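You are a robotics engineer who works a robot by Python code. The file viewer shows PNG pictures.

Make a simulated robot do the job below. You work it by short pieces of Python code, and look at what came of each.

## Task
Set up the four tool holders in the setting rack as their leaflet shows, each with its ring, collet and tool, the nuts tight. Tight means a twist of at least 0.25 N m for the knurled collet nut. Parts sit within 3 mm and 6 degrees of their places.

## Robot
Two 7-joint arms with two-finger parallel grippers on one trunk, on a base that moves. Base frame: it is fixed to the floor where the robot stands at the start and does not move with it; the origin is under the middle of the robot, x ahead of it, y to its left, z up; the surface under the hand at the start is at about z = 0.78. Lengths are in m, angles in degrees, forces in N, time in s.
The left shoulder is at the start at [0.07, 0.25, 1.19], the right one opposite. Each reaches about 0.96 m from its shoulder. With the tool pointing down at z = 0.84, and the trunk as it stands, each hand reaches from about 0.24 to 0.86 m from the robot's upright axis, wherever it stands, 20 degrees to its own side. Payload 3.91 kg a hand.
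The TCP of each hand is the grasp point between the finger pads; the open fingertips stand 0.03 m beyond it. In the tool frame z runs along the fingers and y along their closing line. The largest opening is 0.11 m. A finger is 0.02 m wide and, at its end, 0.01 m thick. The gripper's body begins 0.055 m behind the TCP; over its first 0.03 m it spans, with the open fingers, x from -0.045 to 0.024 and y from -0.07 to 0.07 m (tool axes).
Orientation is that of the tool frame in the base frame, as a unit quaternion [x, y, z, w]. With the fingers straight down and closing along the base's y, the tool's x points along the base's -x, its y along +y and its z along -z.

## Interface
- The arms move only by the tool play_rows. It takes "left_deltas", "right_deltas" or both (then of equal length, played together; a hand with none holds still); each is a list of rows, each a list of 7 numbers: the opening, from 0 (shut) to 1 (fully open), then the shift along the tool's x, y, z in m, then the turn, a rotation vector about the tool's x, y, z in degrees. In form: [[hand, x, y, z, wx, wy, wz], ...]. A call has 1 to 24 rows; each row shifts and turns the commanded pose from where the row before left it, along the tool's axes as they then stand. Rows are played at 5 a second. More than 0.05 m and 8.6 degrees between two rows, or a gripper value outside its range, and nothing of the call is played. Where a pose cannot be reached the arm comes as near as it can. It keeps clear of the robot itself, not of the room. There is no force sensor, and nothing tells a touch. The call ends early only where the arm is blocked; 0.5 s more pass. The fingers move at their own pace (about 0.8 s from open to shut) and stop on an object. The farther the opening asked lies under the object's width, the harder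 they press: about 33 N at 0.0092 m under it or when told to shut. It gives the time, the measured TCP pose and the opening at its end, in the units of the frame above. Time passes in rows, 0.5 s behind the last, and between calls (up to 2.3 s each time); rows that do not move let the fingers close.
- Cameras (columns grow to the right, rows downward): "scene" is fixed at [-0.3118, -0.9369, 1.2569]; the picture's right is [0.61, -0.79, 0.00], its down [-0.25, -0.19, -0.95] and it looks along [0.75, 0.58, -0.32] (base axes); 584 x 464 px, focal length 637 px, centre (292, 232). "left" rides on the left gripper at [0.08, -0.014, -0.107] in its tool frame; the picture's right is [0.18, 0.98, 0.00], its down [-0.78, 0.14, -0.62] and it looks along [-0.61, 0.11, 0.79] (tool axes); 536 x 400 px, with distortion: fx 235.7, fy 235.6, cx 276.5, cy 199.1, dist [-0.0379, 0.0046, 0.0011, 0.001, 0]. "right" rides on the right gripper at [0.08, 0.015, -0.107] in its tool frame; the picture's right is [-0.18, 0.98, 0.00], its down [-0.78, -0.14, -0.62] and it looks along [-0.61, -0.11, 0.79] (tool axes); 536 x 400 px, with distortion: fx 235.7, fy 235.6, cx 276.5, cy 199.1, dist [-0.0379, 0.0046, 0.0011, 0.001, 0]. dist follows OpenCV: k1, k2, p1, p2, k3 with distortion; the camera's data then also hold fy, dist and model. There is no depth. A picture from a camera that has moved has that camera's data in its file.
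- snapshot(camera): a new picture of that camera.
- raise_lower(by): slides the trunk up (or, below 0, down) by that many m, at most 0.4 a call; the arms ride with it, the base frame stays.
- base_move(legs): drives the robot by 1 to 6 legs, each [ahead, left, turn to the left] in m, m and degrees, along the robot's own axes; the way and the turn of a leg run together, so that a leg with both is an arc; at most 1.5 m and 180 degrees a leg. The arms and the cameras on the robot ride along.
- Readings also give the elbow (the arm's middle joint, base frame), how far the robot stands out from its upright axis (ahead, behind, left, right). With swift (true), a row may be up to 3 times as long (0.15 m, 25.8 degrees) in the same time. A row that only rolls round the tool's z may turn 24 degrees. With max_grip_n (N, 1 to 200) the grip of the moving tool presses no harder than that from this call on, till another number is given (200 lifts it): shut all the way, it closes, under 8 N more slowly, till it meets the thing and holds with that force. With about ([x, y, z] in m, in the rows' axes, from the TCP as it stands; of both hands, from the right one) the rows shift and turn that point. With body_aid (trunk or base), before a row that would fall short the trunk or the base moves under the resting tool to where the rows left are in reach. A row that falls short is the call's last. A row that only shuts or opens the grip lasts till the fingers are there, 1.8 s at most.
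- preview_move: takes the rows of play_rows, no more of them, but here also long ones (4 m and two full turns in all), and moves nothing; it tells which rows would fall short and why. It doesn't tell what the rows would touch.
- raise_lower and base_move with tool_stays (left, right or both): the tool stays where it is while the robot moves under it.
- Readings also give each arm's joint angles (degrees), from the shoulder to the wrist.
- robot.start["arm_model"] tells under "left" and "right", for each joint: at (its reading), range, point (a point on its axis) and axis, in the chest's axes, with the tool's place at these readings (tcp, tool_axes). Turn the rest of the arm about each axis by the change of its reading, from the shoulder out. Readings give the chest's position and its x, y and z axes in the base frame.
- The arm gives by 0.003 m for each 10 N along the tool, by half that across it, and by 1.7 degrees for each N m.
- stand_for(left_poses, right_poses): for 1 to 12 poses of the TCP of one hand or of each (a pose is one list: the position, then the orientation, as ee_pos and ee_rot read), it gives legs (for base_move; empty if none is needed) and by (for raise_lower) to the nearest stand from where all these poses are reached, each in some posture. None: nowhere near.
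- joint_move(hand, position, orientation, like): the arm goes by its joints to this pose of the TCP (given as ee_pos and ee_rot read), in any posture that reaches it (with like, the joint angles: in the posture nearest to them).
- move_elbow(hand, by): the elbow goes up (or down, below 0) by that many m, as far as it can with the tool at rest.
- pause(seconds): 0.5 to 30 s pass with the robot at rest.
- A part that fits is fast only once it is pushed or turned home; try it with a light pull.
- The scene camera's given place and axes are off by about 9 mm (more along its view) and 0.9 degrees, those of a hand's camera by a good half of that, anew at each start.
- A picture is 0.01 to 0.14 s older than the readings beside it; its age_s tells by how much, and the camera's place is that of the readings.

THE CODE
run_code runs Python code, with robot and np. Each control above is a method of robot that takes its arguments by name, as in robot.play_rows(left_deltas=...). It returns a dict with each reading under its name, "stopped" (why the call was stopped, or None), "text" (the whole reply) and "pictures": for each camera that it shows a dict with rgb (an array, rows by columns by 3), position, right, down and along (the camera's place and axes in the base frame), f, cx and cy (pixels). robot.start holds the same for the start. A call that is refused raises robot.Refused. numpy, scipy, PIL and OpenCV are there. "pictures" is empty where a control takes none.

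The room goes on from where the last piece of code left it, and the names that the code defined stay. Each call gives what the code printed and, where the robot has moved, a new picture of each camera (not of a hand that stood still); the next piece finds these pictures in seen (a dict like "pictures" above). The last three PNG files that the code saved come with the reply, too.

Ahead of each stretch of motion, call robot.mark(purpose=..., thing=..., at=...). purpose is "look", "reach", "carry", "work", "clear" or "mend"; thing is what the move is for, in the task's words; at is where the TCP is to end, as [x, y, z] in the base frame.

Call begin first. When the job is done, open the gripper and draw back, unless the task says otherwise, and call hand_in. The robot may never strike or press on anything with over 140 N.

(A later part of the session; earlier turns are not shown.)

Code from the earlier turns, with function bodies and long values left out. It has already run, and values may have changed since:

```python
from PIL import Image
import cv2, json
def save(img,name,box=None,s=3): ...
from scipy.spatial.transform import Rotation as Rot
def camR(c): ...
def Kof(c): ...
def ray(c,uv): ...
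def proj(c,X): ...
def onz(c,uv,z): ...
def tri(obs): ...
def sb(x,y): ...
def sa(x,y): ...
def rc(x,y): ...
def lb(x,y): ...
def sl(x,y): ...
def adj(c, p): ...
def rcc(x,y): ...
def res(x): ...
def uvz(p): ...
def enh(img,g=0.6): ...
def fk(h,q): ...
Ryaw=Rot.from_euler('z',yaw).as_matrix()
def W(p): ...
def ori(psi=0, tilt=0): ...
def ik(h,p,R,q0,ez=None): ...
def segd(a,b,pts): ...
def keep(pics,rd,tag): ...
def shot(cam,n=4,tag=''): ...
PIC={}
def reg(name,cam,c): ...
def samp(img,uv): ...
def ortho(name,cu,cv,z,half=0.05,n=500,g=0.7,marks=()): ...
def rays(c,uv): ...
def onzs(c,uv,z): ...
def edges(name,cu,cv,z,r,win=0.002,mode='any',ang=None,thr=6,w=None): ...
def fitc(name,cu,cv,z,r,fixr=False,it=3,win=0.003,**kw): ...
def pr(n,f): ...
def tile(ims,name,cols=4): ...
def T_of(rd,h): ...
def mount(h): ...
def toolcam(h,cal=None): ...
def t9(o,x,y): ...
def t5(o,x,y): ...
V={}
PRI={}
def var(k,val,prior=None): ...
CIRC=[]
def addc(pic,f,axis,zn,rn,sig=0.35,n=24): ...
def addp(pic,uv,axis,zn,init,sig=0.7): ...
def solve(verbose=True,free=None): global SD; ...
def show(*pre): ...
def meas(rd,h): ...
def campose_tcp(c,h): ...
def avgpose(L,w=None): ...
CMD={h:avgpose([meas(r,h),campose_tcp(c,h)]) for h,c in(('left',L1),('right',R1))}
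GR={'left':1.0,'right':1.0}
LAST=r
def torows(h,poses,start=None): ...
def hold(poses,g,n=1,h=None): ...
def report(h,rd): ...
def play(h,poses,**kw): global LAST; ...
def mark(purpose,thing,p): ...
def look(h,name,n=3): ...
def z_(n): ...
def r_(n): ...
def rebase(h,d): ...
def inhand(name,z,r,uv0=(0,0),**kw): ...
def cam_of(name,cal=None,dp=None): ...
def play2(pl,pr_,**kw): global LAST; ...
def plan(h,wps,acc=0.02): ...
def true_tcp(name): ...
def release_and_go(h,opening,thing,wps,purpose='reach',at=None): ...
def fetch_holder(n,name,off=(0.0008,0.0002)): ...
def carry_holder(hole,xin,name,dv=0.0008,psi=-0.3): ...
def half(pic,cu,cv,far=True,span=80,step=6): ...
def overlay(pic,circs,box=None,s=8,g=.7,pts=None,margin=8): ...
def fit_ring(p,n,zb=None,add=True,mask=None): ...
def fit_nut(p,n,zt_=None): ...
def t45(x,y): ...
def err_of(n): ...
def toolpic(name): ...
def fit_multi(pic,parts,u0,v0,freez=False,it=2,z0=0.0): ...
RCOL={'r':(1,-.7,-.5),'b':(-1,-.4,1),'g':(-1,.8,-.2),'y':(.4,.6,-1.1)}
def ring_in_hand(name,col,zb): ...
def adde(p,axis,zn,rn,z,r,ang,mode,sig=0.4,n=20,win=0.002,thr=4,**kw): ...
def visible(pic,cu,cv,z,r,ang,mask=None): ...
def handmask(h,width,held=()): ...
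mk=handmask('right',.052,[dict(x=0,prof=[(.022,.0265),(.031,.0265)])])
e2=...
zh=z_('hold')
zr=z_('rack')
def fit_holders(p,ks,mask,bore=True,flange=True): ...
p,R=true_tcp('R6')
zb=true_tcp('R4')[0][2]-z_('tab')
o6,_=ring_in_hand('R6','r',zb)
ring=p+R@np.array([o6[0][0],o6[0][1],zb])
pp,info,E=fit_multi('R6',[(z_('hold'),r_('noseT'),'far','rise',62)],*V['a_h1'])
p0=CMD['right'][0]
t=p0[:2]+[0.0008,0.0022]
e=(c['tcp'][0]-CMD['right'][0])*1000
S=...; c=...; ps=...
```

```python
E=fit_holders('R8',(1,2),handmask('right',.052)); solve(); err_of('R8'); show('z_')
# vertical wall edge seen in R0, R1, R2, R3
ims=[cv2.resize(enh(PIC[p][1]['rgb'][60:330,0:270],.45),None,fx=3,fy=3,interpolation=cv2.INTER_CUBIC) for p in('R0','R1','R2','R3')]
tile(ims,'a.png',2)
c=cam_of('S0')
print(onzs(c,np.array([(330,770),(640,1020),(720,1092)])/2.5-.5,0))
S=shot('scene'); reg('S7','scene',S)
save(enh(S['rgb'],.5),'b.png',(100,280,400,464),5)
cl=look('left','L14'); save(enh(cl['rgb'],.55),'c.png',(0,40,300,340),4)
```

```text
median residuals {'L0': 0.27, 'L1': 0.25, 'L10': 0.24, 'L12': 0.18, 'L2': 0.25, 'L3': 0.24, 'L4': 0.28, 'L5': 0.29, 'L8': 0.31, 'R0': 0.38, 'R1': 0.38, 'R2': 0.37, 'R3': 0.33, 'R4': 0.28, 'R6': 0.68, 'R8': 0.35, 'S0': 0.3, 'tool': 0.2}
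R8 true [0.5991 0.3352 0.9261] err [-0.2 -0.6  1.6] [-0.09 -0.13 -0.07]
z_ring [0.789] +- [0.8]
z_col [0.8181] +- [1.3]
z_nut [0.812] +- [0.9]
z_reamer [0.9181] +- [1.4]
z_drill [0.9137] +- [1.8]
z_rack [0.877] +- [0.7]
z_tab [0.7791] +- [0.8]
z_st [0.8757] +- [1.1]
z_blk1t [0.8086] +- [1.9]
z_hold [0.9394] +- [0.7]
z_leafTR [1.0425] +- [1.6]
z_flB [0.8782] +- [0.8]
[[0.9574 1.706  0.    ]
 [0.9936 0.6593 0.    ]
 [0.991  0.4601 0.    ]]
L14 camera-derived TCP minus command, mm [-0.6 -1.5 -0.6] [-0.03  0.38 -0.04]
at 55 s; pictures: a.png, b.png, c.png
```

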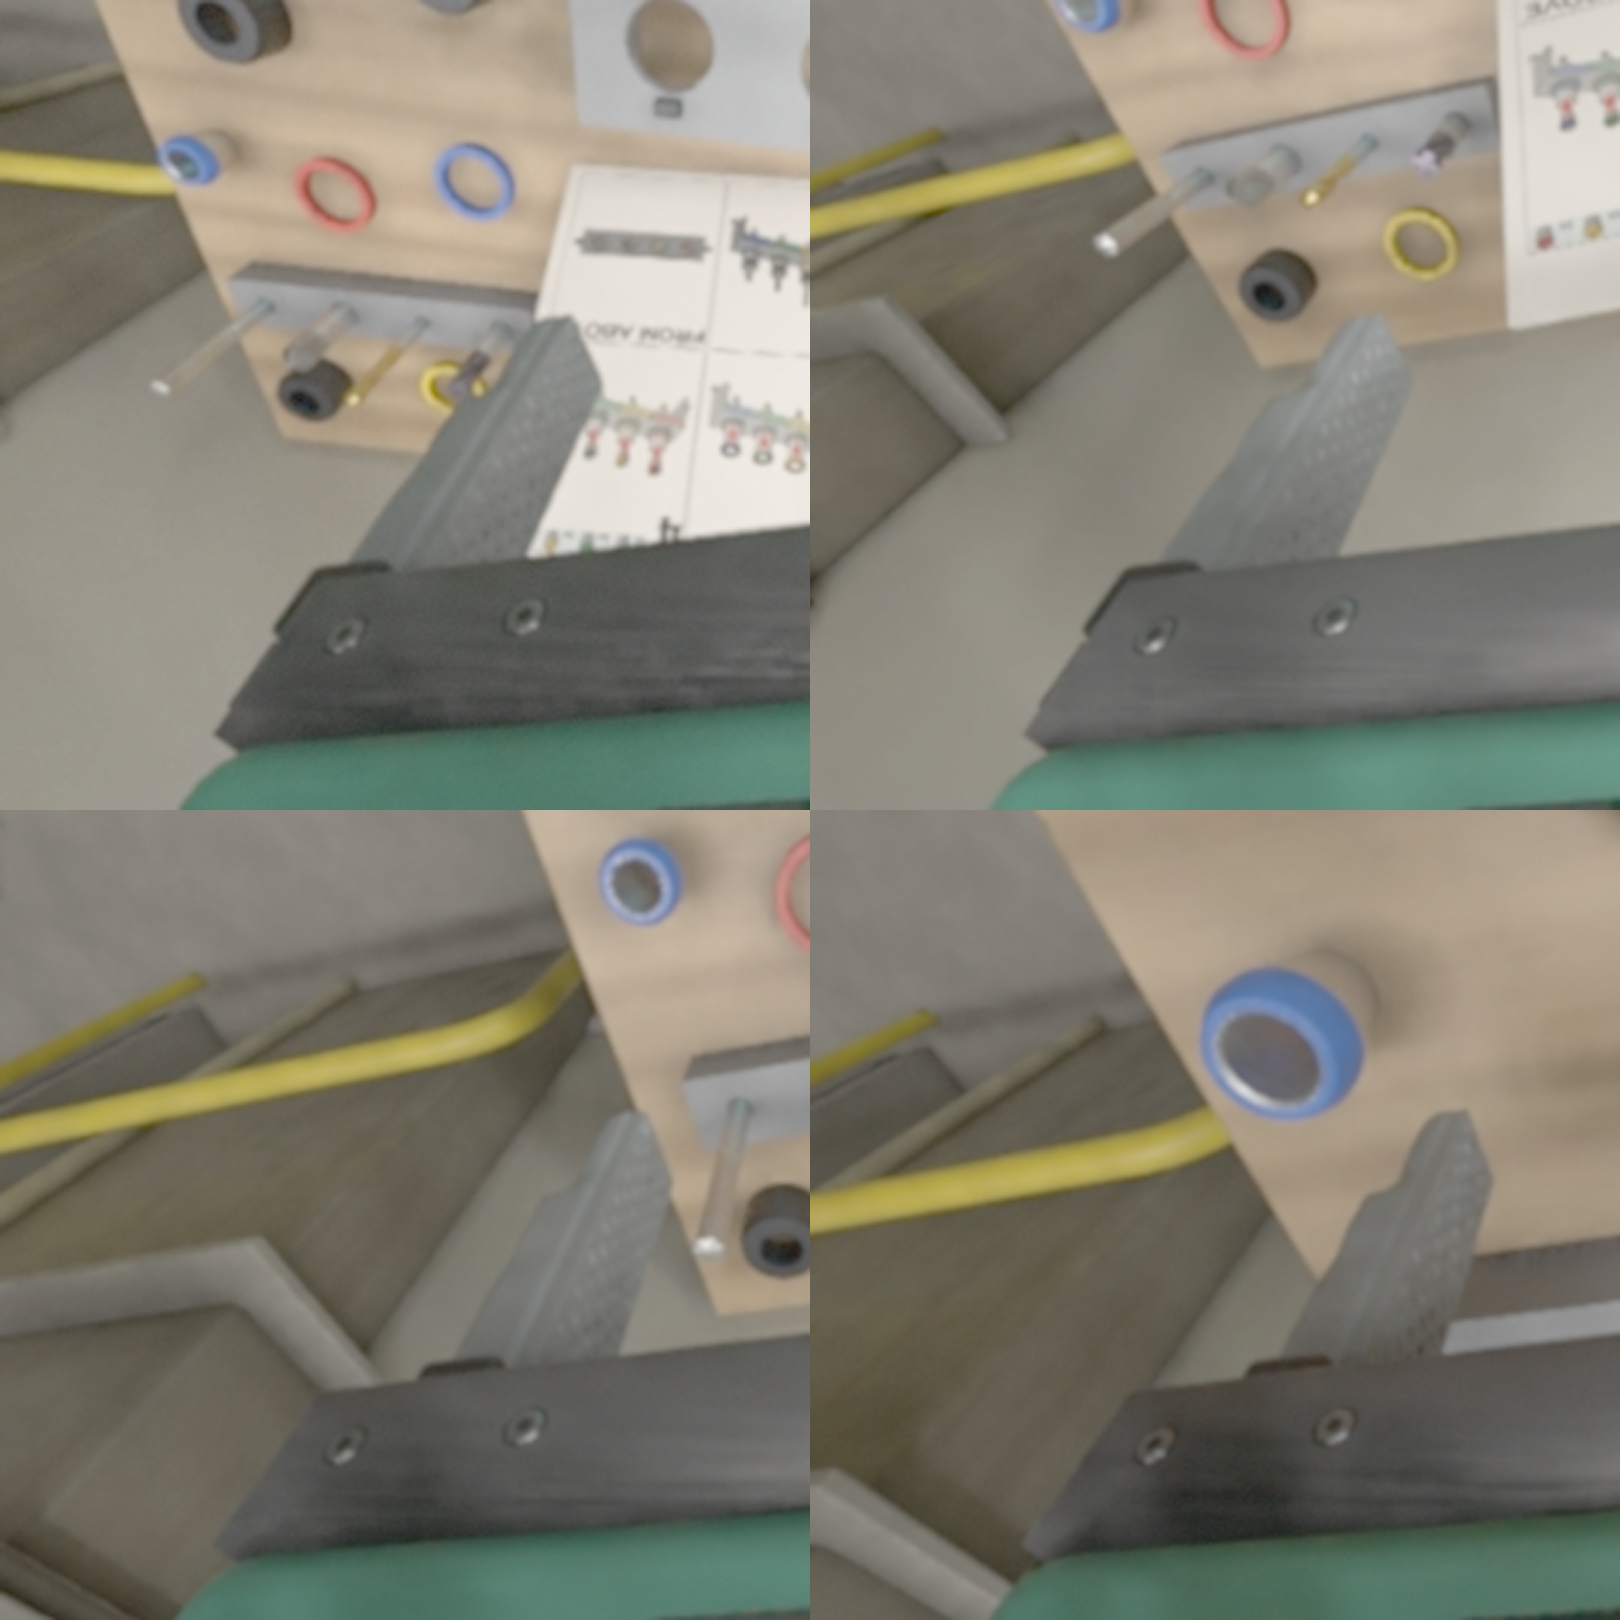

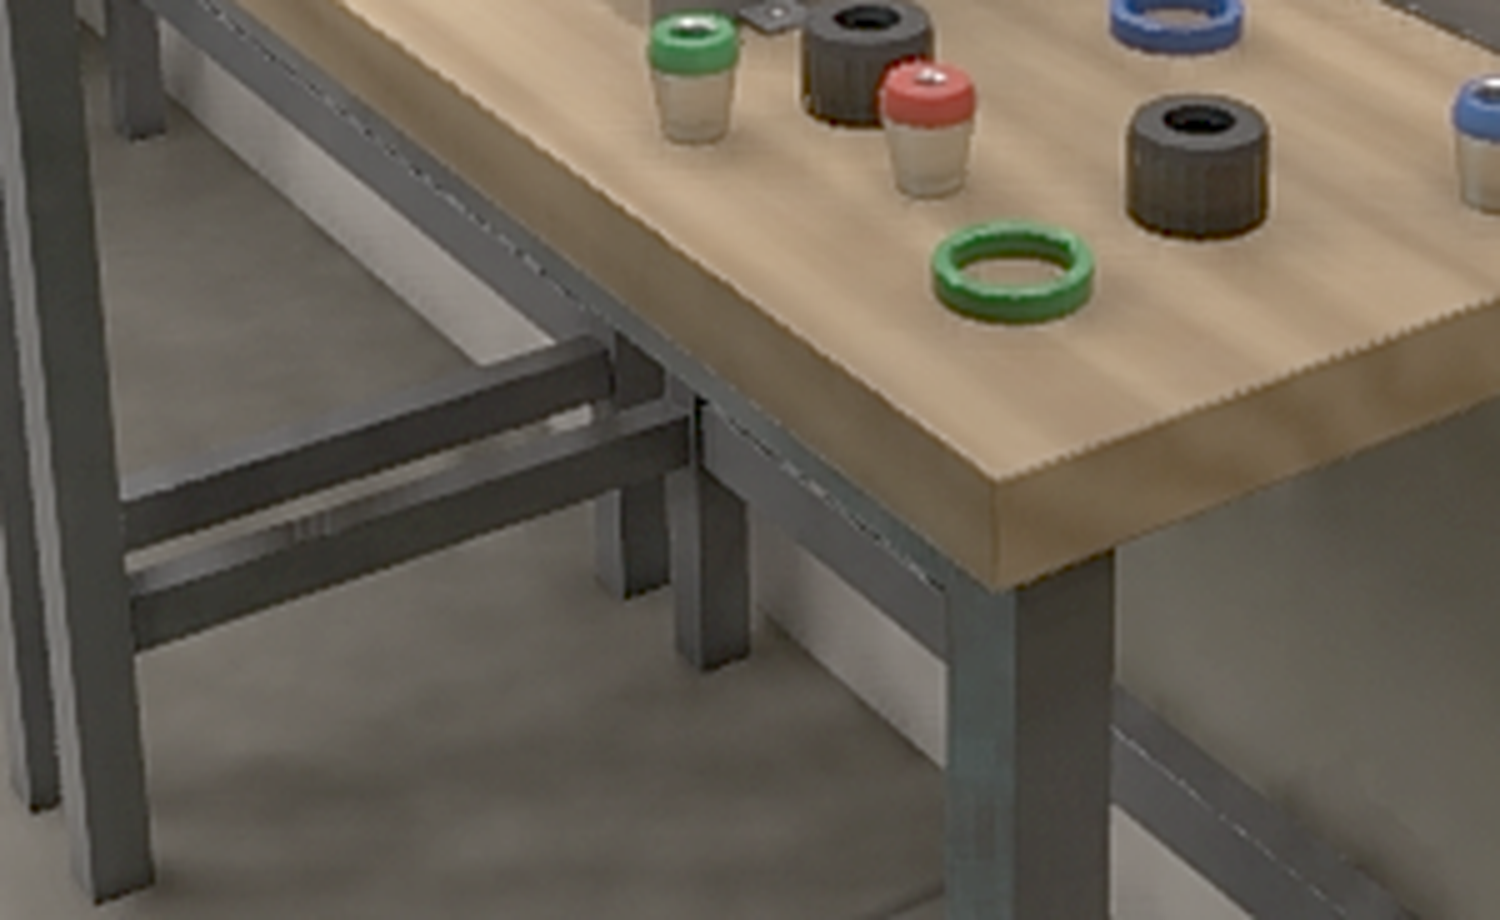

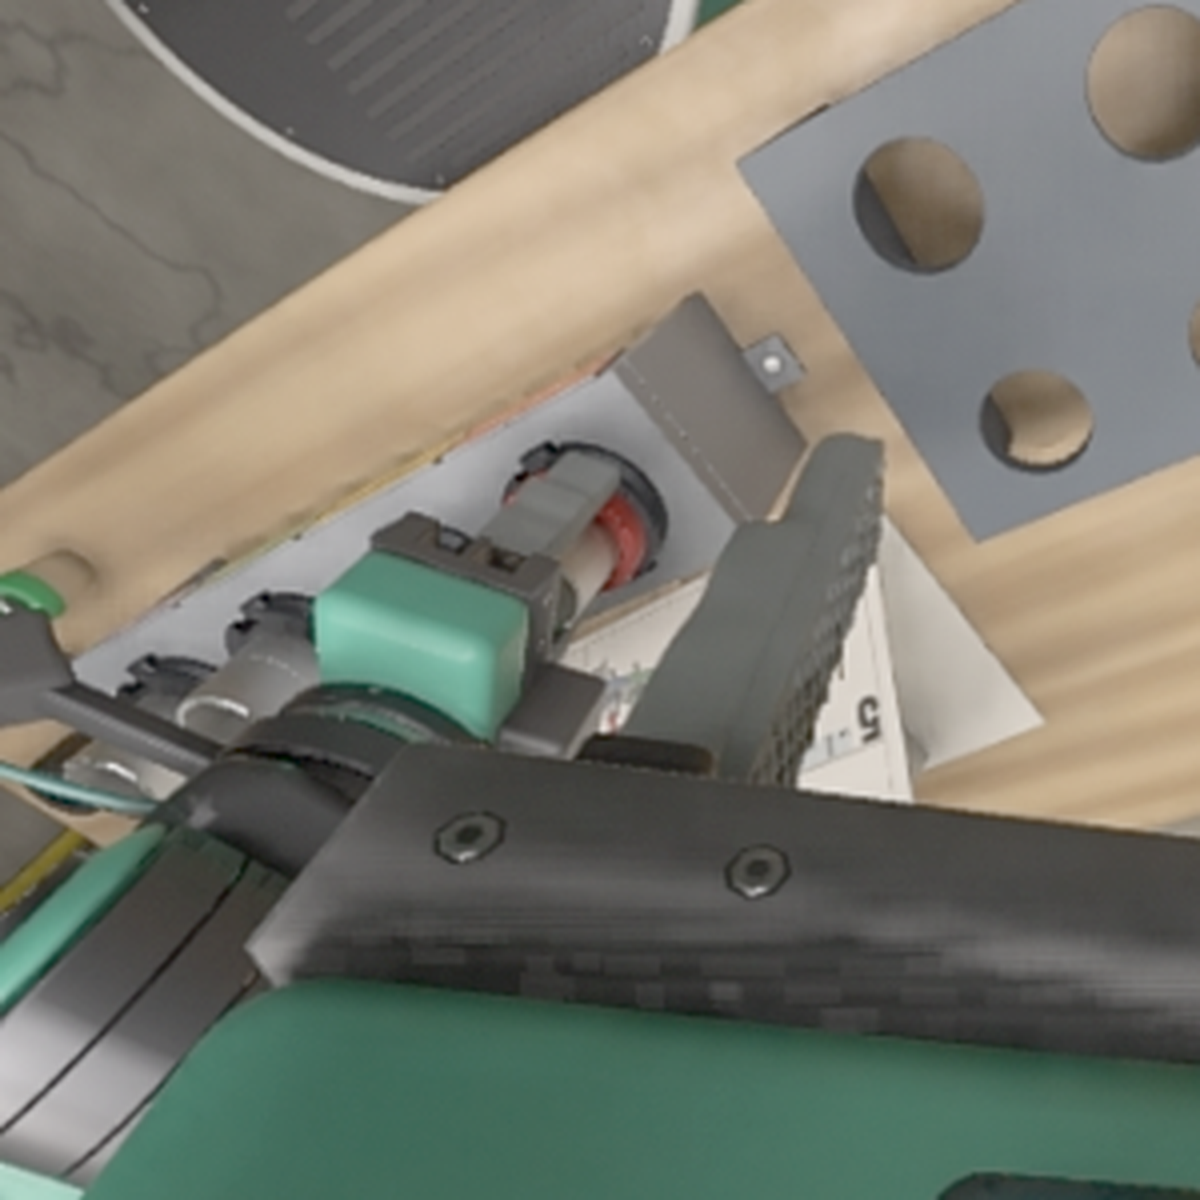

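```python
A=[];b=[]
for p,o,pp in(('R0',(0,0),[(10,399),(205,277)]),('R1',(810,0),[(815,574),(1185,262)]),('R2',(0,810),[(370,1345),(590,1030)]),('R3',(810,810),[(1115,1385),(1275,1215)])):
    c=cam_of(p); v=rays(c,(np.array(pp)-o)/3+[0,60]-.5); print(p,np.degrees(np.arctan2(v[:,1],v[:,0])))
    for d in v:
        n=np.array([-d[1],d[0]]);n/=np.linalg.norm(n);A.append(n);b.append(n@c['position'][:2])
print('wall corner',np.linalg.lstsq(np.array(A),np.array(b),rcond=None)[0])
print(onzs(cam_of('S7'),np.array([(170,100),(480,365),(770,618),(940,765),(705,672),(750,657),(98,903)])/5+[100,280]-.5,0))
def t35(x,y): return np.array((535-(x/3.5-.5),399-(215+y/3.5-.5)))
for n,ob in dict(mill=[('S0',sb(655,124)),('R2',t45(946,708)),('R1',t35(1157,246))],spot=[('S0',sb(829,202)),('R2',t45(486,757)),('R1',t35(1367,212))]).items():
    Xp,rs=tri([(cam_of(p),uv) for p,uv in ob]); print(n,Xp,rs); var('a_'+n,Xp[:2]); var('z_'+n,Xp[2])
    for p,uv in ob: addp(p,uv,n,n,Xp,1.2)
show('a_rea','a_dri','z_rea','z_dri')
# outline of the right hand over the scene and left pictures
def box(x0,x1,y0,y1,z0,z1): return np.array([[x_,y_,z] for x_ in(x0,x1) for y_ in(y0,y1) for z in(z0,z1)])
def hand_boxes(width):
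    t,Rm=mount('right')
    B=[box(-.024,.024,-.06,.06,-.105,-.058),box(-.046,-.024,-.02,.02,-.105,-.062),box(-.02,.02,-.017,.017,-.03,.003)@Rm.T+t]
    for s in(-1,1): B+= [box(-.01,.01,s*width/2,s*(width/2+.01),0.003,.03),box(-.012,.012,s*width/2,s*(width/2+.017),-.058,.003)]
    return B
def drawhand(pic,p,R,width,bx,s):
    c=cam_of(pic); im=cv2.resize(enh(c['rgb'],.55)[bx[1]:bx[3],bx[0]:bx[2]],None,fx=s,fy=s,interpolation=cv2.INTER_CUBIC)
    for B in hand_boxes(width):
        q=((proj(c,p+B@R.T)-bx[:2]+.5)*s).astype(int)
        for i in range(8):
            for k in(1,2,4):
                if not i&k: cv2.line(im,tuple(q[i]),tuple(q[i|k]),(255,0,255),1)
    return im
Image.fromarray(drawhand('S5',*true_tcp('R3'),.07,(310,130,470,300),6)).save('a.png')
Image.fromarray(drawhand('L14',*true_tcp('R8'),.052,(0,120,200,340),5)).save('b.png')
```

```text
R0 [-57.1683 -56.7425]
R1 [-67.492  -66.9429]
R2 [-52.2368 -51.9478]
R3 [-54.4852 -51.7827]
wall corner [ 1.0151 -0.6347]
[[ 1.0008  1.7897  0.    ]
 [ 1.0038  1.1357  0.    ]
 [ 1.0024  0.6866  0.    ]
 [ 1.0026  0.4768  0.    ]
 [ 0.9311  0.656   0.    ]
 [ 0.9657  0.6536 -0.    ]
 [ 0.5021  0.6581  0.    ]]
mill [ 0.8265 -0.0819  0.889 ] [array([-0.2,  0.2]), array([0.2, 0.2]), array([-0.2,  0.1])]
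spot [ 0.8273 -0.1998  0.8779] [array([-1. ,  1.1]), array([1.4, 0. ]), array([-1.4,  1.4])]
a_reamer [ 0.8269 -0.2625] +- [1.  0.9]
z_reamer [0.9181] +- [1.4]
a_drill [ 0.8262 -0.1405] +- [1.1 1.3]
z_drill [0.9137] +- [1.8]
at 55 s; pictures: a.png, b.png
```

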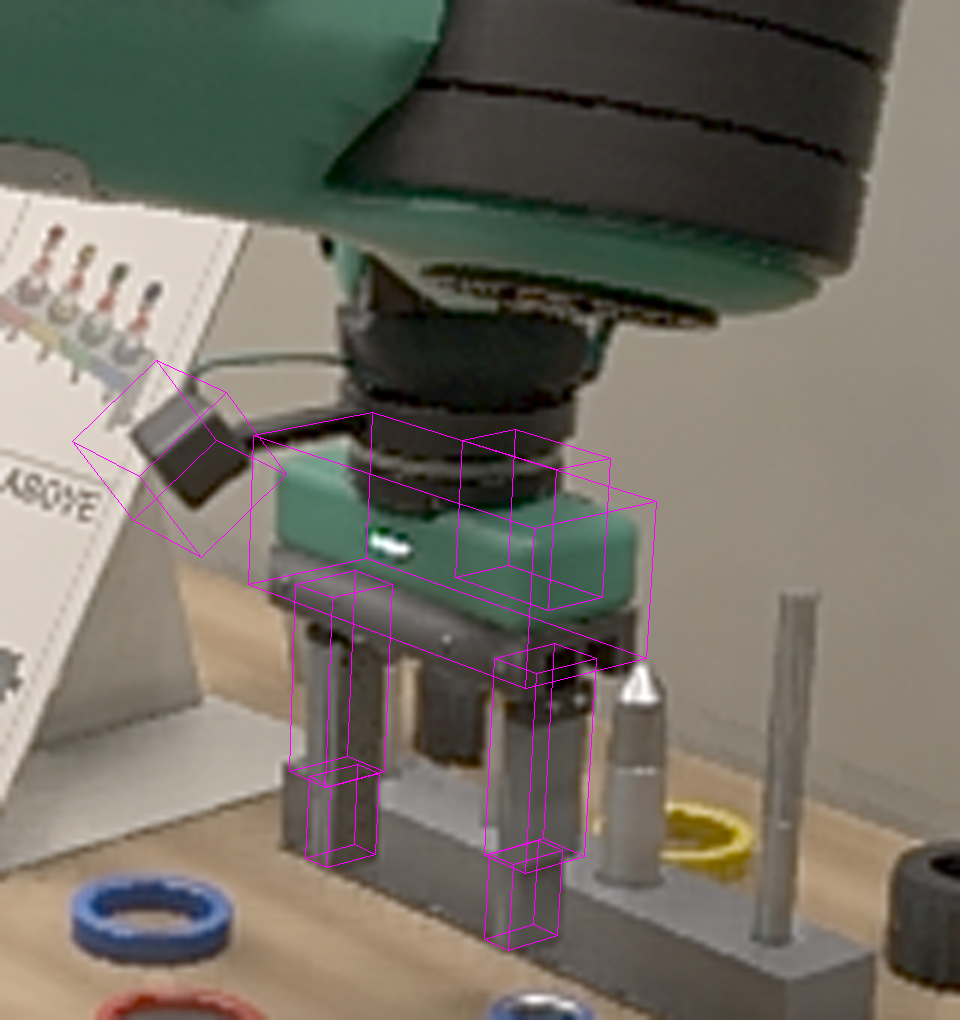

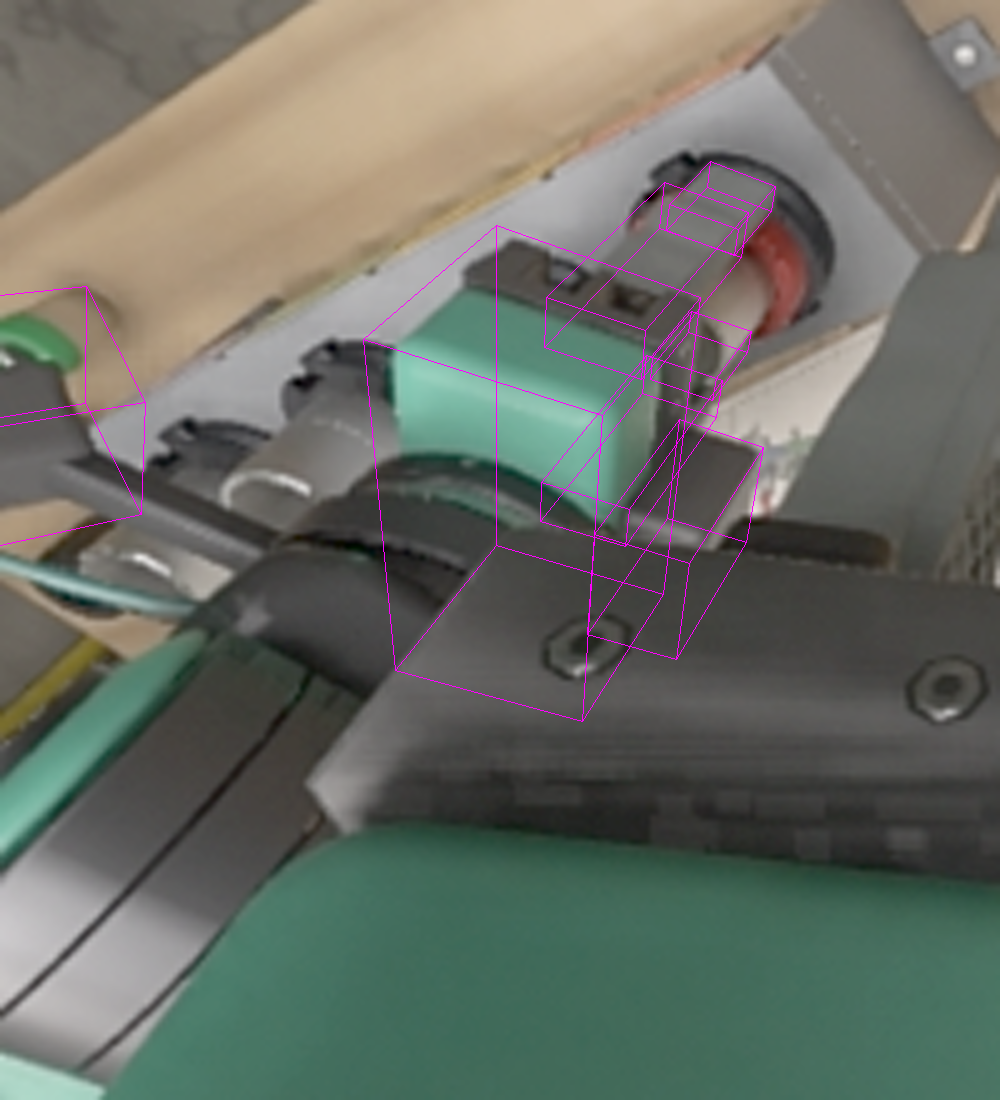

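```python
def grid_box(x0,x1,y0,y1,z0,z1,d=0.008):
    ax=[np.linspace(a,b,max(2,int(abs(b-a)/d)+2)) for a,b in((x0,x1),(y0,y1),(z0,z1))]
    G=np.stack(np.meshgrid(*ax,indexing='ij'),-1); m=np.zeros(G.shape[:3],bool); m[[0,-1]]=1;m[:,[0,-1]]=1;m[:,:,[0,-1]]=1
    return G[m]
_t,_Rm=mount('right')
BODY=np.vstack([grid_box(-.024,.024,-.057,.057,-.1,-.058),grid_box(-.046,-.024,-.02,.02,-.1,-.058)])
CAMB=np.vstack([grid_box(-.016,.016,-.015,.015,-.028,.002)@_Rm.T+_t,grid_box(.03,.075,.0,.025,-.135,-.12)])
def fingers(w): return np.vstack([g_ for s in(-1,1) for g_ in(grid_box(-.01,.01,s*w/2,s*(w/2+.01),0.003,.03,.005),grid_box(-.012,.012,s*w/2,s*(w/2+.016),-.058,.003))])
def sdbox(Pn,lo,hi):
    q=np.abs(Pn-(np.array(lo)+hi)/2)-(np.array(hi)-lo)/2; return np.linalg.norm(np.maximum(q,0),axis=1)+np.minimum(q.max(1),0)
def sdcyl(Pn,u,v,r,z0,z1):
    q=np.stack([np.hypot(Pn[:,0]-u,Pn[:,1]-v)-r,np.abs(Pn[:,2]-(z0+z1)/2)-(z1-z0)/2],1); return np.linalg.norm(np.maximum(q,0),axis=1)+np.minimum(q.max(1),0)
LB=np.array([0.7025,0,0.779]);LT=np.array([0.852,0,1.0425]); Ld=(LT-LB)/np.linalg.norm(LT-LB); Ln=np.array([Ld[2],0,-Ld[0]])
def sdleaf(Pn):
    q=Pn-LB; return sdbox(np.stack([q@Ld,Pn[:,1],q@Ln],1),[0,-0.024,-.001],[np.linalg.norm(LT-LB),0.415,.004])
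from scipy.spatial import cKDTree
_a,_b,_c=np.array([.877,.779]),np.array([.7025,.779]),np.array([.805,.96])
STRUT=cKDTree([[*( _a*i+_b*j+_c*(1-i-j))[:1],v_,(_a*i+_b*j+_c*(1-i-j))[1]] for i in np.linspace(0,1,30) for j in np.linspace(0,1,30) if i+j<=1.001 for v_ in np.arange(.068,.33,.01)])
OBJ={}
for n in('nutA','nutB','nutC','nutD'): OBJ[n]=(*V['a_'+n],.0245,.779,.812)
for n in('rcol','gcol','bcol','ycol'): OBJ[n]=(*V['a_'+n],.0165,.779,.819)
for n in('gring','bring','yring'): OBJ[n]=(*V['a_'+n],.0262,.779,.789)
for n,r0 in dict(mill=.007,drill=.005,spot=.011,reamer=.006).items(): OBJ[n]=(*V['a_'+n],r0,.779,z_(n)+.001)
for k in range(1,5): OBJ['H%d'%k]=(*V['a_h%d'%k],.02,.877,.9395); OBJ['F%d'%k]=(*V['a_h%d'%k],.032,.877,.894)
def dists(Pn,skip=()):
    D={'table':Pn[:,2]-.779,'wall':1.013-Pn[:,0],'leaflet':sdleaf(Pn),'strut':STRUT.query(Pn)[0],'leafbase':sdbox(Pn,[.70,-.024,.77],[.893,.425,.783]),
       'block':sdbox(Pn,[.808,-.286,.77],[.846,-.056,.809]),'rack':sdbox(Pn,[.55,.013,.77],[.643,.384,.877])}
    for n,o in OBJ.items(): D[n]=sdcyl(Pn,*o)
    return {k:v for k,v in D.items() if k not in skip}
def chest(rd): 
    ax=np.array(rd['chest axes']); return Ryaw.T@np.array(rd['chest position']),Ryaw.T@ax
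def clear(poses,skip=(),held=None,n=7,arm=True,h='right',sub=2,dz=0):
    best={}; cp,cR=chest(LAST); cp=cp+[0,0,dz]; q=np.array(LAST[h+'_joint angles']); pp=(*CMD[h],GR[h]); qs=[]
    def upd(part,Pn,rad,i):
        for k,d in dists(Pn,skip).items():
            m=float((d-rad).min())
            if m<best.get((part,k),(9,))[0]: best[(part,k)]=(m,i)
    for i,(p,R,g) in enumerate(poses):
        for t in np.arange(1,sub+1)/sub:
            p_=pp[0]+(p-pp[0])*t; R_=pp[1]@Rot.from_rotvec(Rot.from_matrix(pp[1].T@R).as_rotvec()*t).as_matrix()
            upd('body',p_+BODY@R_.T,0,i); upd('cam',p_+CAMB@R_.T,0,i); upd('fing',p_+fingers(max(g*.11,0 if held is None else held[0]))@R_.T,0,i)
            upd('wrist',p_+np.outer(np.linspace(-.125,-.19,6),R_[:,2]),np.linspace(.035,.05,6),i)
            if held is not None: upd('held',p_+held[1]@R_.T,0,i)
        pp=(p,R,g)
        if arm:
            q,e=ik(h,cR.T@(p-cp),cR.T@R,q); J=fk(h,q)[2]@cR.T+cp; s=np.linspace(0,1,14)[:,None]; qs.append(q)
            upd('fore',J[3]+(J[5]-J[3])*s,np.linspace(.075,.042,14),i); upd('upper',J[1]+(J[3]-J[1])*s,.08,i)
            if e>1: print('row',i,'IK short',round(e,1))
    print('; '.join('%s-%s %.0f (row %d)'%(*k,v[0]*1000,v[1]) for k,v in sorted(best.items(),key=lambda kv:kv[1][0])[:n]))
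    if arm: print('end joints',q.round(0),'elbow',J[3].round(2))
    return min(v[0] for v in best.values())
print(chest(LAST)); cp,cR=chest(LAST); print(fk('right',np.array(LAST['right_joint angles']))[0]@cR.T+cp, meas(LAST,'right')[0])
p0=CMD['right'][0]; g=np.array([*V['a_yring'],0.811]); GR['right']=0.068/0.11
ps=plan('right',[dict(p=[*p0[:2],1.0],b=0.025),dict(p=[0.66,-0.13,1.0],b=0.1),dict(p=[*g[:2],0.985],R=ori(42),b=0.03),dict(p=g+[0,0,.04],v=.025)]); print(len(ps))
clear(ps,skip=('F1',),n=12)
clear([(g,ori(42),.068/.11)],skip=('yring',),sub=1,n=12)
```

```text
(array([0.1912, 0.0832, 1.1903]), array([[ 0.8186, -0.5744, -0.0017],
       [ 0.5744,  0.8186, -0.003 ],
       [ 0.0031,  0.0015,  1.    ]]))
[0.3806 0.5215 0.9316] [0.5989 0.3359 0.9247]
24
row 9 IK short 4.5
row 10 IK short 10.1
row 11 IK short 6.5
fing-H1 13 (row 0); fing-rack 25 (row 0); fing-F2 25 (row 0); fing-block 30 (row 23); body-drill 30 (row 23); fing-H2 30 (row 5); fing-H3 30 (row 6); fing-H4 30 (row 8); fing-yring 33 (row 23); fing-table 42 (row 23); fing-drill 43 (row 20); body-mill 44 (row 23)
end joints [ 120.   82. -147.   96.   91.  -63.    5.] elbow [ 0.67 -0.37  1.21]
fing-table 2 (row 0); fing-block 22 (row 0); cam-drill 28 (row 0); cam-spot 29 (row 0); body-drill 30 (row 0); body-mill 39 (row 0); cam-reamer 42 (row 0); fing-drill 43 (row 0); fing-mill 47 (row 0); body-wall 47 (row 0); wrist-drill 47 (row 0); fing-nutC 49 (row 0)
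end joints [  79.   83. -107.   93.   87.  -63.    5.] elbow [ 0.67 -0.37  1.17]
at 55 s; pictures: none, as the robot has not moved
```

```python
def chest(rd): return Ryaw.T@np.array(rd['chest position']),Ryaw.T@np.array(rd['chest axes']).T
cp,cR=chest(LAST); print(fk('right',np.array(LAST['right_joint angles']))[0]@cR.T+cp, meas(LAST,'right')[0])
p0=CMD['right'][0]; g=np.array([*V['a_yring'],0.811]); GR['right']=0.068/0.11
ps=plan('right',[dict(p=[*p0[:2],0.995],b=0.025),dict(p=[0.68,-0.11,0.995],b=0.13),dict(p=[*g[:2],0.98],R=ori(42),b=0.035),dict(p=g+[0,0,.04],v=.03)]); print(len(ps))
m=clear(ps,skip=('F1',),n=12)
clear([(g,ori(42),.068/.11)],skip=('yring',),sub=1,n=8)
pv=robot.preview_move(right_deltas=torows('right',ps))['text']; print(pv)
assert m>0.01 and 'every row' in pv
mark('clear','red ring',[*p0[:2],0.99])
play('right',hold([],0.068,1,'right'))
mark('reach','yellow ring',g)
play('right',ps); c=look('right','R9')
S=shot('scene'); save(enh(S['rgb'],.7),'c.png',(140,140,280,250),8)
fit_ring('R9','yring'); solve(); show('a_yring','z_tab','dp_R9'); err_of('R9')
a=V['a_yring'];Image.fromarray(overlay('R9',[(*a,z_('tab'),.026),(*a,z_('ring'),.026),(*a,z_('ring'),.021)],s=800,margin=30)).save('a.png')
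```

```text
[0.5953 0.3342 0.9284] [0.5989 0.3359 0.9247]
22
fing-H1 13 (row 0); fing-F2 25 (row 0); fing-rack 25 (row 0); fing-H4 25 (row 9); fing-H2 25 (row 4); fing-H3 25 (row 6); fing-block 30 (row 21); body-drill 30 (row 21); fing-yring 33 (row 21); fing-drill 42 (row 16); fing-table 42 (row 21); body-mill 44 (row 21)
end joints [ 81.  29. -98.  65.  88. -76.  -5.] elbow [ 0.61 -0.35  1.13]
fing-table 2 (row 0); fing-block 22 (row 0); cam-drill 28 (row 0); cam-spot 29 (row 0); body-drill 30 (row 0); body-mill 39 (row 0); cam-reamer 42 (row 0); fing-drill 43 (row 0)
end joints [  79.   28. -101.   62.   89.  -71.   -6.] elbow [ 0.61 -0.34  1.12]
every row is in reach
right t 55.9 at [0.5992 0.3367 0.9233] err mm [-0.1  0.8 -1.2] deg [-0.1  -0.06 -0.07] width 0.0679 q [86.9, -17.0, -98.5, 81.6, 87.9, -82.1, 59.3] elbow [ 0.64 -0.03  1.17] 
right t 60.6 at [ 0.9109 -0.1459  0.8482] err mm [ 0.6 -0.7 -2.8] deg [0.1  0.06 0.02] width 0.0679 q [81.0, 30.1, -97.9, 66.7, 87.6, -75.3, -4.3] elbow [ 0.61 -0.35  1.13] 
R9 camera-derived TCP minus command, mm [-0.2 -0.3 -2.6] [ 0.22 -0.01 -0.03]
median residuals {'L0': 0.27, 'L1': 0.26, 'L10': 0.23, 'L12': 0.17, 'L2': 0.24, 'L3': 0.24, 'L4': 0.27, 'L5': 0.3, 'L8': 0.31, 'R0': 0.38, 'R1': 0.37, 'R2': 0.38, 'R3': 0.32, 'R4': 0.25, 'R6': 0.68, 'R8': 0.34, 'R9': 0.54, 'S0': 0.29, 'tool': 0.25}
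z_tab [0.7791] +- [0.8]
a_yring [ 0.9099 -0.1445] +- [0.5 0.4]
dp_R9 [-0.0006  0.0001 -0.0005  0.     -0.0007 -0.0002] +- [0.4 0.4 0.4 1.1 1.2 1.2]
R9 true [ 0.9106 -0.1465  0.8487] err [ 0.3 -1.3 -2.3] [ 0.13  0.01 -0.02]
at 61 s; pictures: scene, right, c.png, a.png
```

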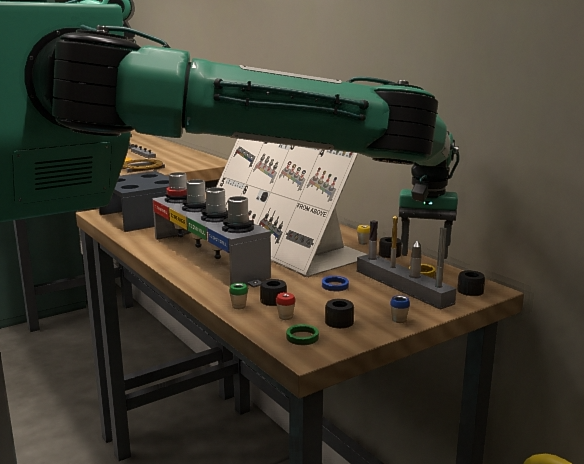

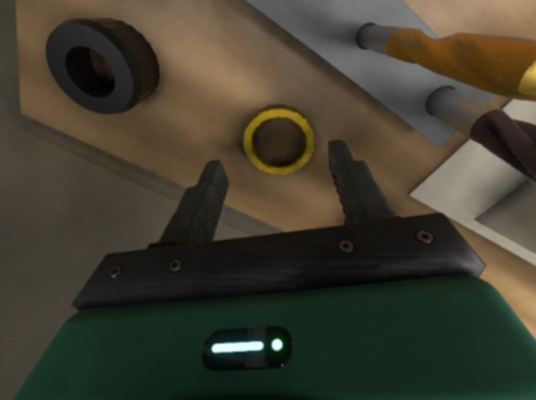

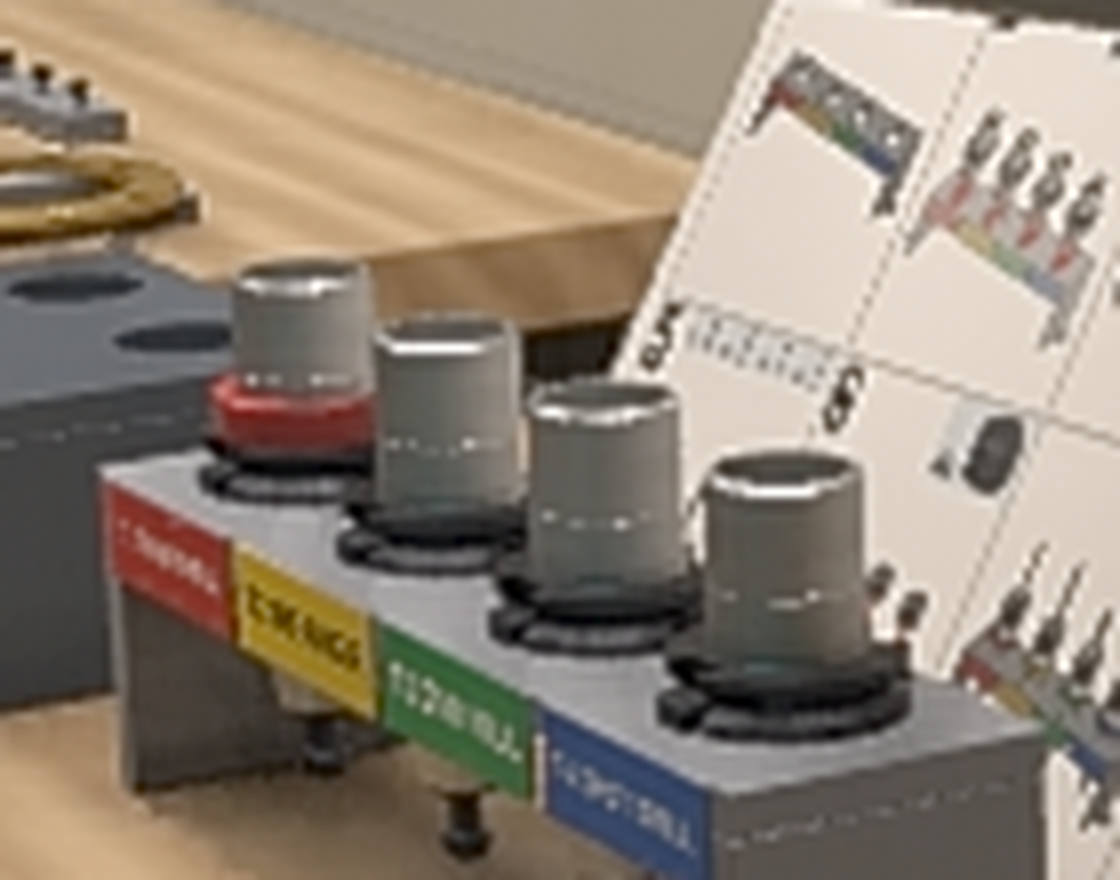

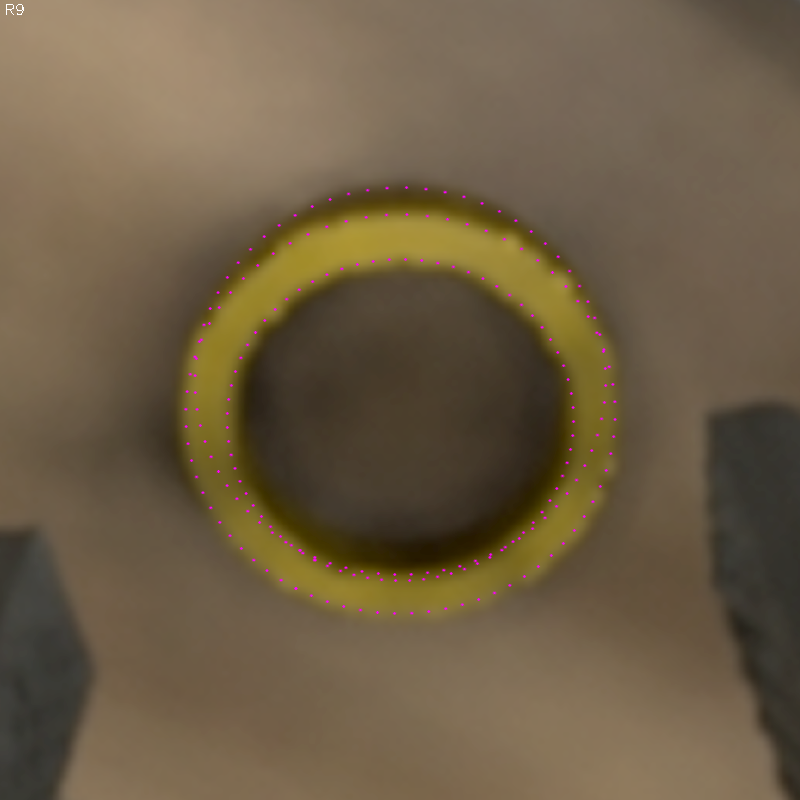

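```python
def ring_parts(col,zb,tool=False):
    w=np.array(RCOL[col]); zt=zb-0.0098 if tool else zb+0.0098
    return [(zt,.0262,'far',-w),(zb,.0262,'near',-w,60),(zt,.0207,'near',w),(zb,.0207,'far',w)]
def grip_ring(n,hov,name):
    pp,info,E=fit_multi(hov,ring_parts(n[0],z_('tab')),*V['a_'+n]); print('ring at',pp,info)
    assert np.linalg.norm(pp[:2]-V['a_'+n])<0.004 and sum(i[0] for i in info)>50
    e=true_tcp(hov)[0]-PIC[hov][1]['tcp_cmd'][0]
    g=np.array([*pp[:2],z_('tab')+0.0318])-e
    ps=plan('right',[dict(p=g,v=0.016,g=0.066)]); ps=hold(ps,0.066,1); ps=hold(ps,0.045,1)
    play('right',ps); look('right',name); OBJ.pop(n,None)
    assert abs(LAST['right_gripper_width']-0.052)<0.002
    zb=0.5*(0.0318+PIC[name][1]['tcp'][0][2]-z_('tab')); o,im=ring_in_hand(name,n[0],zb); print('zb',zb)
    return zb,o[0]
def ringpts(zb): 
    a=np.radians(np.arange(0,360,15)); return (0.052,np.array([[.026*np.cos(t),.026*np.sin(t),z] for t in a for z in(zb,zb-.01)]))
zb,o=grip_ring('yring','R9','R10')
p0=CMD['right'][0]; R=ori(42); t=V['a_h2']-(R@[o[0],o[1],0])[:2]+[0.0006,0.0012]
ps=plan('right',[dict(p=[p0[0],p0[1],0.985],b=0.035),dict(p=[0.68,-0.11,0.995],b=0.13),dict(p=[*t,0.995],b=0.03),dict(p=[*t,0.981],v=0.02)]); print(len(ps))
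m=clear(ps,skip=('table',),held=ringpts(zb))
pv=robot.preview_move(right_deltas=torows('right',ps))['text']; print(pv)
assert m>0.005 and 'every row' in pv
mark('carry','yellow ring',[*t,0.926])
play('right',ps); c=look('right','R11')
def ring_align(name,k,col,zb):
    mk=handmask('right',.052,[dict(x=0,prof=[(zb-.01,.0265),(zb,.0265)])])
    for i in range(2):
        E=fit_holders(name,[j for j in(k-1,k,k+1) if 1<=j<=4],mk)
        e=adde(name,'h%d'%k,'hold','noseT',0,.0196,half(name,*V['a_h%d'%k],span=60,step=4),'any',win=.002)
        solve(verbose=i==1,free=['dp_'+name]+(['a_h%d'%j for j in range(1,5)] if i else []))
    err_of(name); p,R=true_tcp(name); o,im=ring_in_hand(name,col,zb)
    ring=p+R@np.array([o[0][0],o[0][1],zb]); print('ring bottom',ring,'correction mm',(V['a_h%d'%k]-ring[:2])*1000)
    pp,info,E2=fit_multi(name,[(z_('hold'),r_('noseT'),'far','any',62)],*V['a_h%d'%k]); print('direct',info,(pp[:2]-ring[:2])*1000)
    a=V['a_h%d'%k]; tile([im,overlay(name,[(*a,z_('hold'),r_('noseT')),(*a,z_('flB'),r_('flB'))],s=600,pts=np.vstack([E,e]),margin=12)],'a.png',2)
    return (V['a_h%d'%k]+pp[:2])/2-ring[:2]
d=ring_align('R11',2,'y',zb)
```

```text
ring at [ 0.9102 -0.1443  0.    ] [(29, -0.03), (11, -0.52), (29, 0.05), (10, 0.18)]
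right t 62.2 at [ 0.9091 -0.1442  0.8116] err mm [-0.8 -1.2 -1.6] deg [-0.01  0.26  0.16] width 0.052 q [77.7, 28.6, -97.9, 63.9, 86.1, -72.9, -5.1] elbow [ 0.61 -0.34  1.11] 
R10 camera-derived TCP minus command, mm [ 0.8 -0.9 -0.9] [0.02 0.21 0.09]
R10 ring in hand [-0.33 -0.24  0.  ] [(29, 0.09), (12, -0.03), (29, -0.03), (5, -0.48)]
R10 ring in hand [-0.21 -0.24 -0.2 ] [(29, 0.03), (11, -0.44), (29, -0.07), (5, -0.53)]
zb 0.032293359517815534
19
held-H2 10 (row 18); fing-H2 13 (row 18); held-H3 23 (row 14); held-H4 23 (row 13); fing-H3 25 (row 14); fing-H4 25 (row 12); fing-block 28 (row 0)
end joints [ 91.  -4. -94.  98.  90. -86.  60.] elbow [ 0.66 -0.12  1.2 ]
every row is in reach
right t 66.6 at [0.5981 0.2448 0.9823] err mm [-0.2 -0.4  1.3] deg [-0.01  0.26  0.02] width 0.052 q [91.1, -3.5, -93.7, 98.8, 90.5, -86.0, 60.6] elbow [ 0.66 -0.12  1.2 ] 
R11 camera-derived TCP minus command, mm [2.3 0.4 1.2] [0.06 0.2  0.03]
median residuals {'L0': 0.27, 'L1': 0.26, 'L10': 0.24, 'L12': 0.2, 'L2': 0.25, 'L3': 0.24, 'L4': 0.27, 'L5': 0.31, 'L8': 0.33, 'R0': 0.38, 'R11': 0.37, 'R6': 0.69, 'R8': 0.35, 'S0': 0.3}
R11 true [0.599  0.2445 0.9807] err [ 0.6 -0.6 -0.3] [-0.04  0.33  0.03]
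R11 ring in hand [-0.16 -0.32  0.  ] [(29, 0.04), (22, 0.55), (29, 0.04), (29, 0.28)]
R11 ring in hand [ 0.43 -0.25 -0.92] [(29, -0.09), (22, 0.32), (29, -0.11), (29, 0.23)]
ring bottom [0.5991 0.2444 0.9484] correction mm [-0.9477 -0.3558]
direct [(24, 0.0)] [-0.9273 -0.3748]
at 67 s; pictures: scene, right, a.png
```

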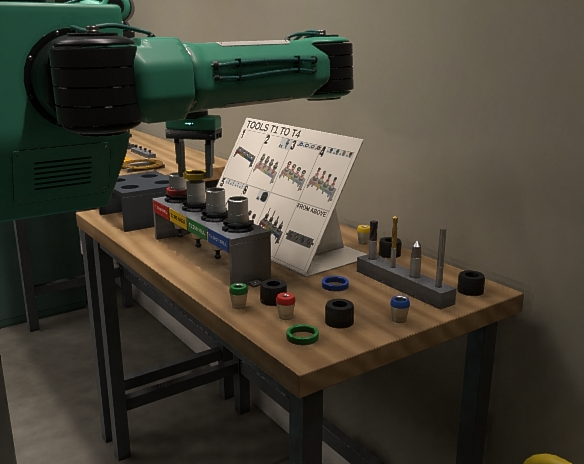

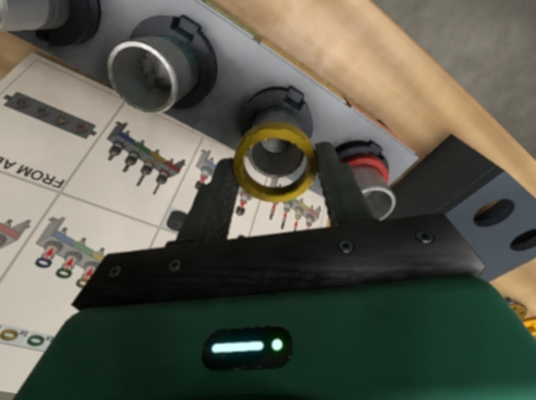

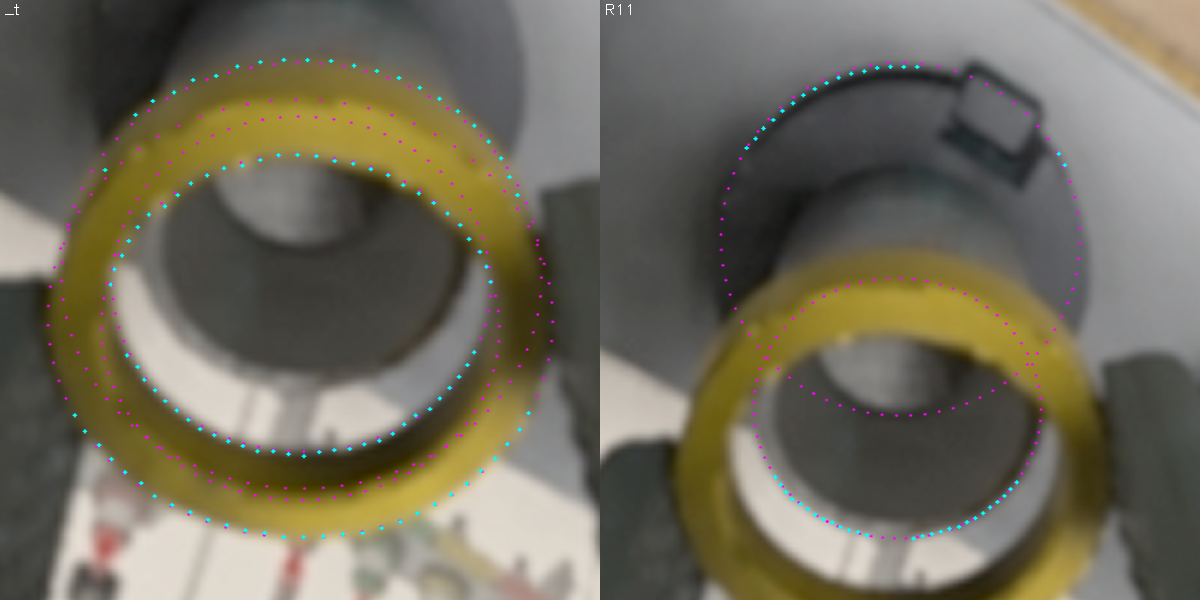

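```python
def ring_down(d,zb,hov,name,col):
    p0=CMD['right'][0]; t=p0[:2]+d; ez=true_tcp(hov)[0][2]-p0[2]
    zt=z_('hold')+zb-ez; ze=0.8948+zb-ez-0.0015
    ps=plan('right',[dict(p=[*t,zt+0.004],v=0.005),dict(p=[*t,zt-0.005],v=0.004),dict(p=[*t,ze+0.008],v=0.014),dict(p=[*t,ze],v=0.005)]); print(len(ps))
    play('right',ps); c=look('right',name); ring_in_hand(name,col,zb)
    save(enh(c['rgb'],.6),'b.png',(160,60,400,260),3.5)
    S=shot('scene'); save(enh(S['rgb'],.7),'c.png',(140,140,280,250),7)
ring_down(d,zb,'R11','R12','y')
```

```text
8
right t 68.4 at [0.5984 0.2439 0.9275] err mm [ 1.  -0.9  1.6] deg [-0.01  0.26  0.02] width 0.052 q [87.5, -3.9, -98.5, 98.0, 86.3, -82.0, 60.7] elbow [ 0.66 -0.12  1.17] 
R12 camera-derived TCP minus command, mm [ 1.1 -0.9  2.7] [-0.09  0.1  -0.02]
R12 ring in hand [ 0.32 -0.3   0.  ] [(3, 0.78), (22, 0.12), (27, -0.08), (0, None)]
R12 ring in hand [ 1.77 -0.01 -3.89] [(3, -0.07), (22, 0.02), (27, -0.01), (0, None)]
at 68 s; pictures: scene, right, b.png, c.png
```

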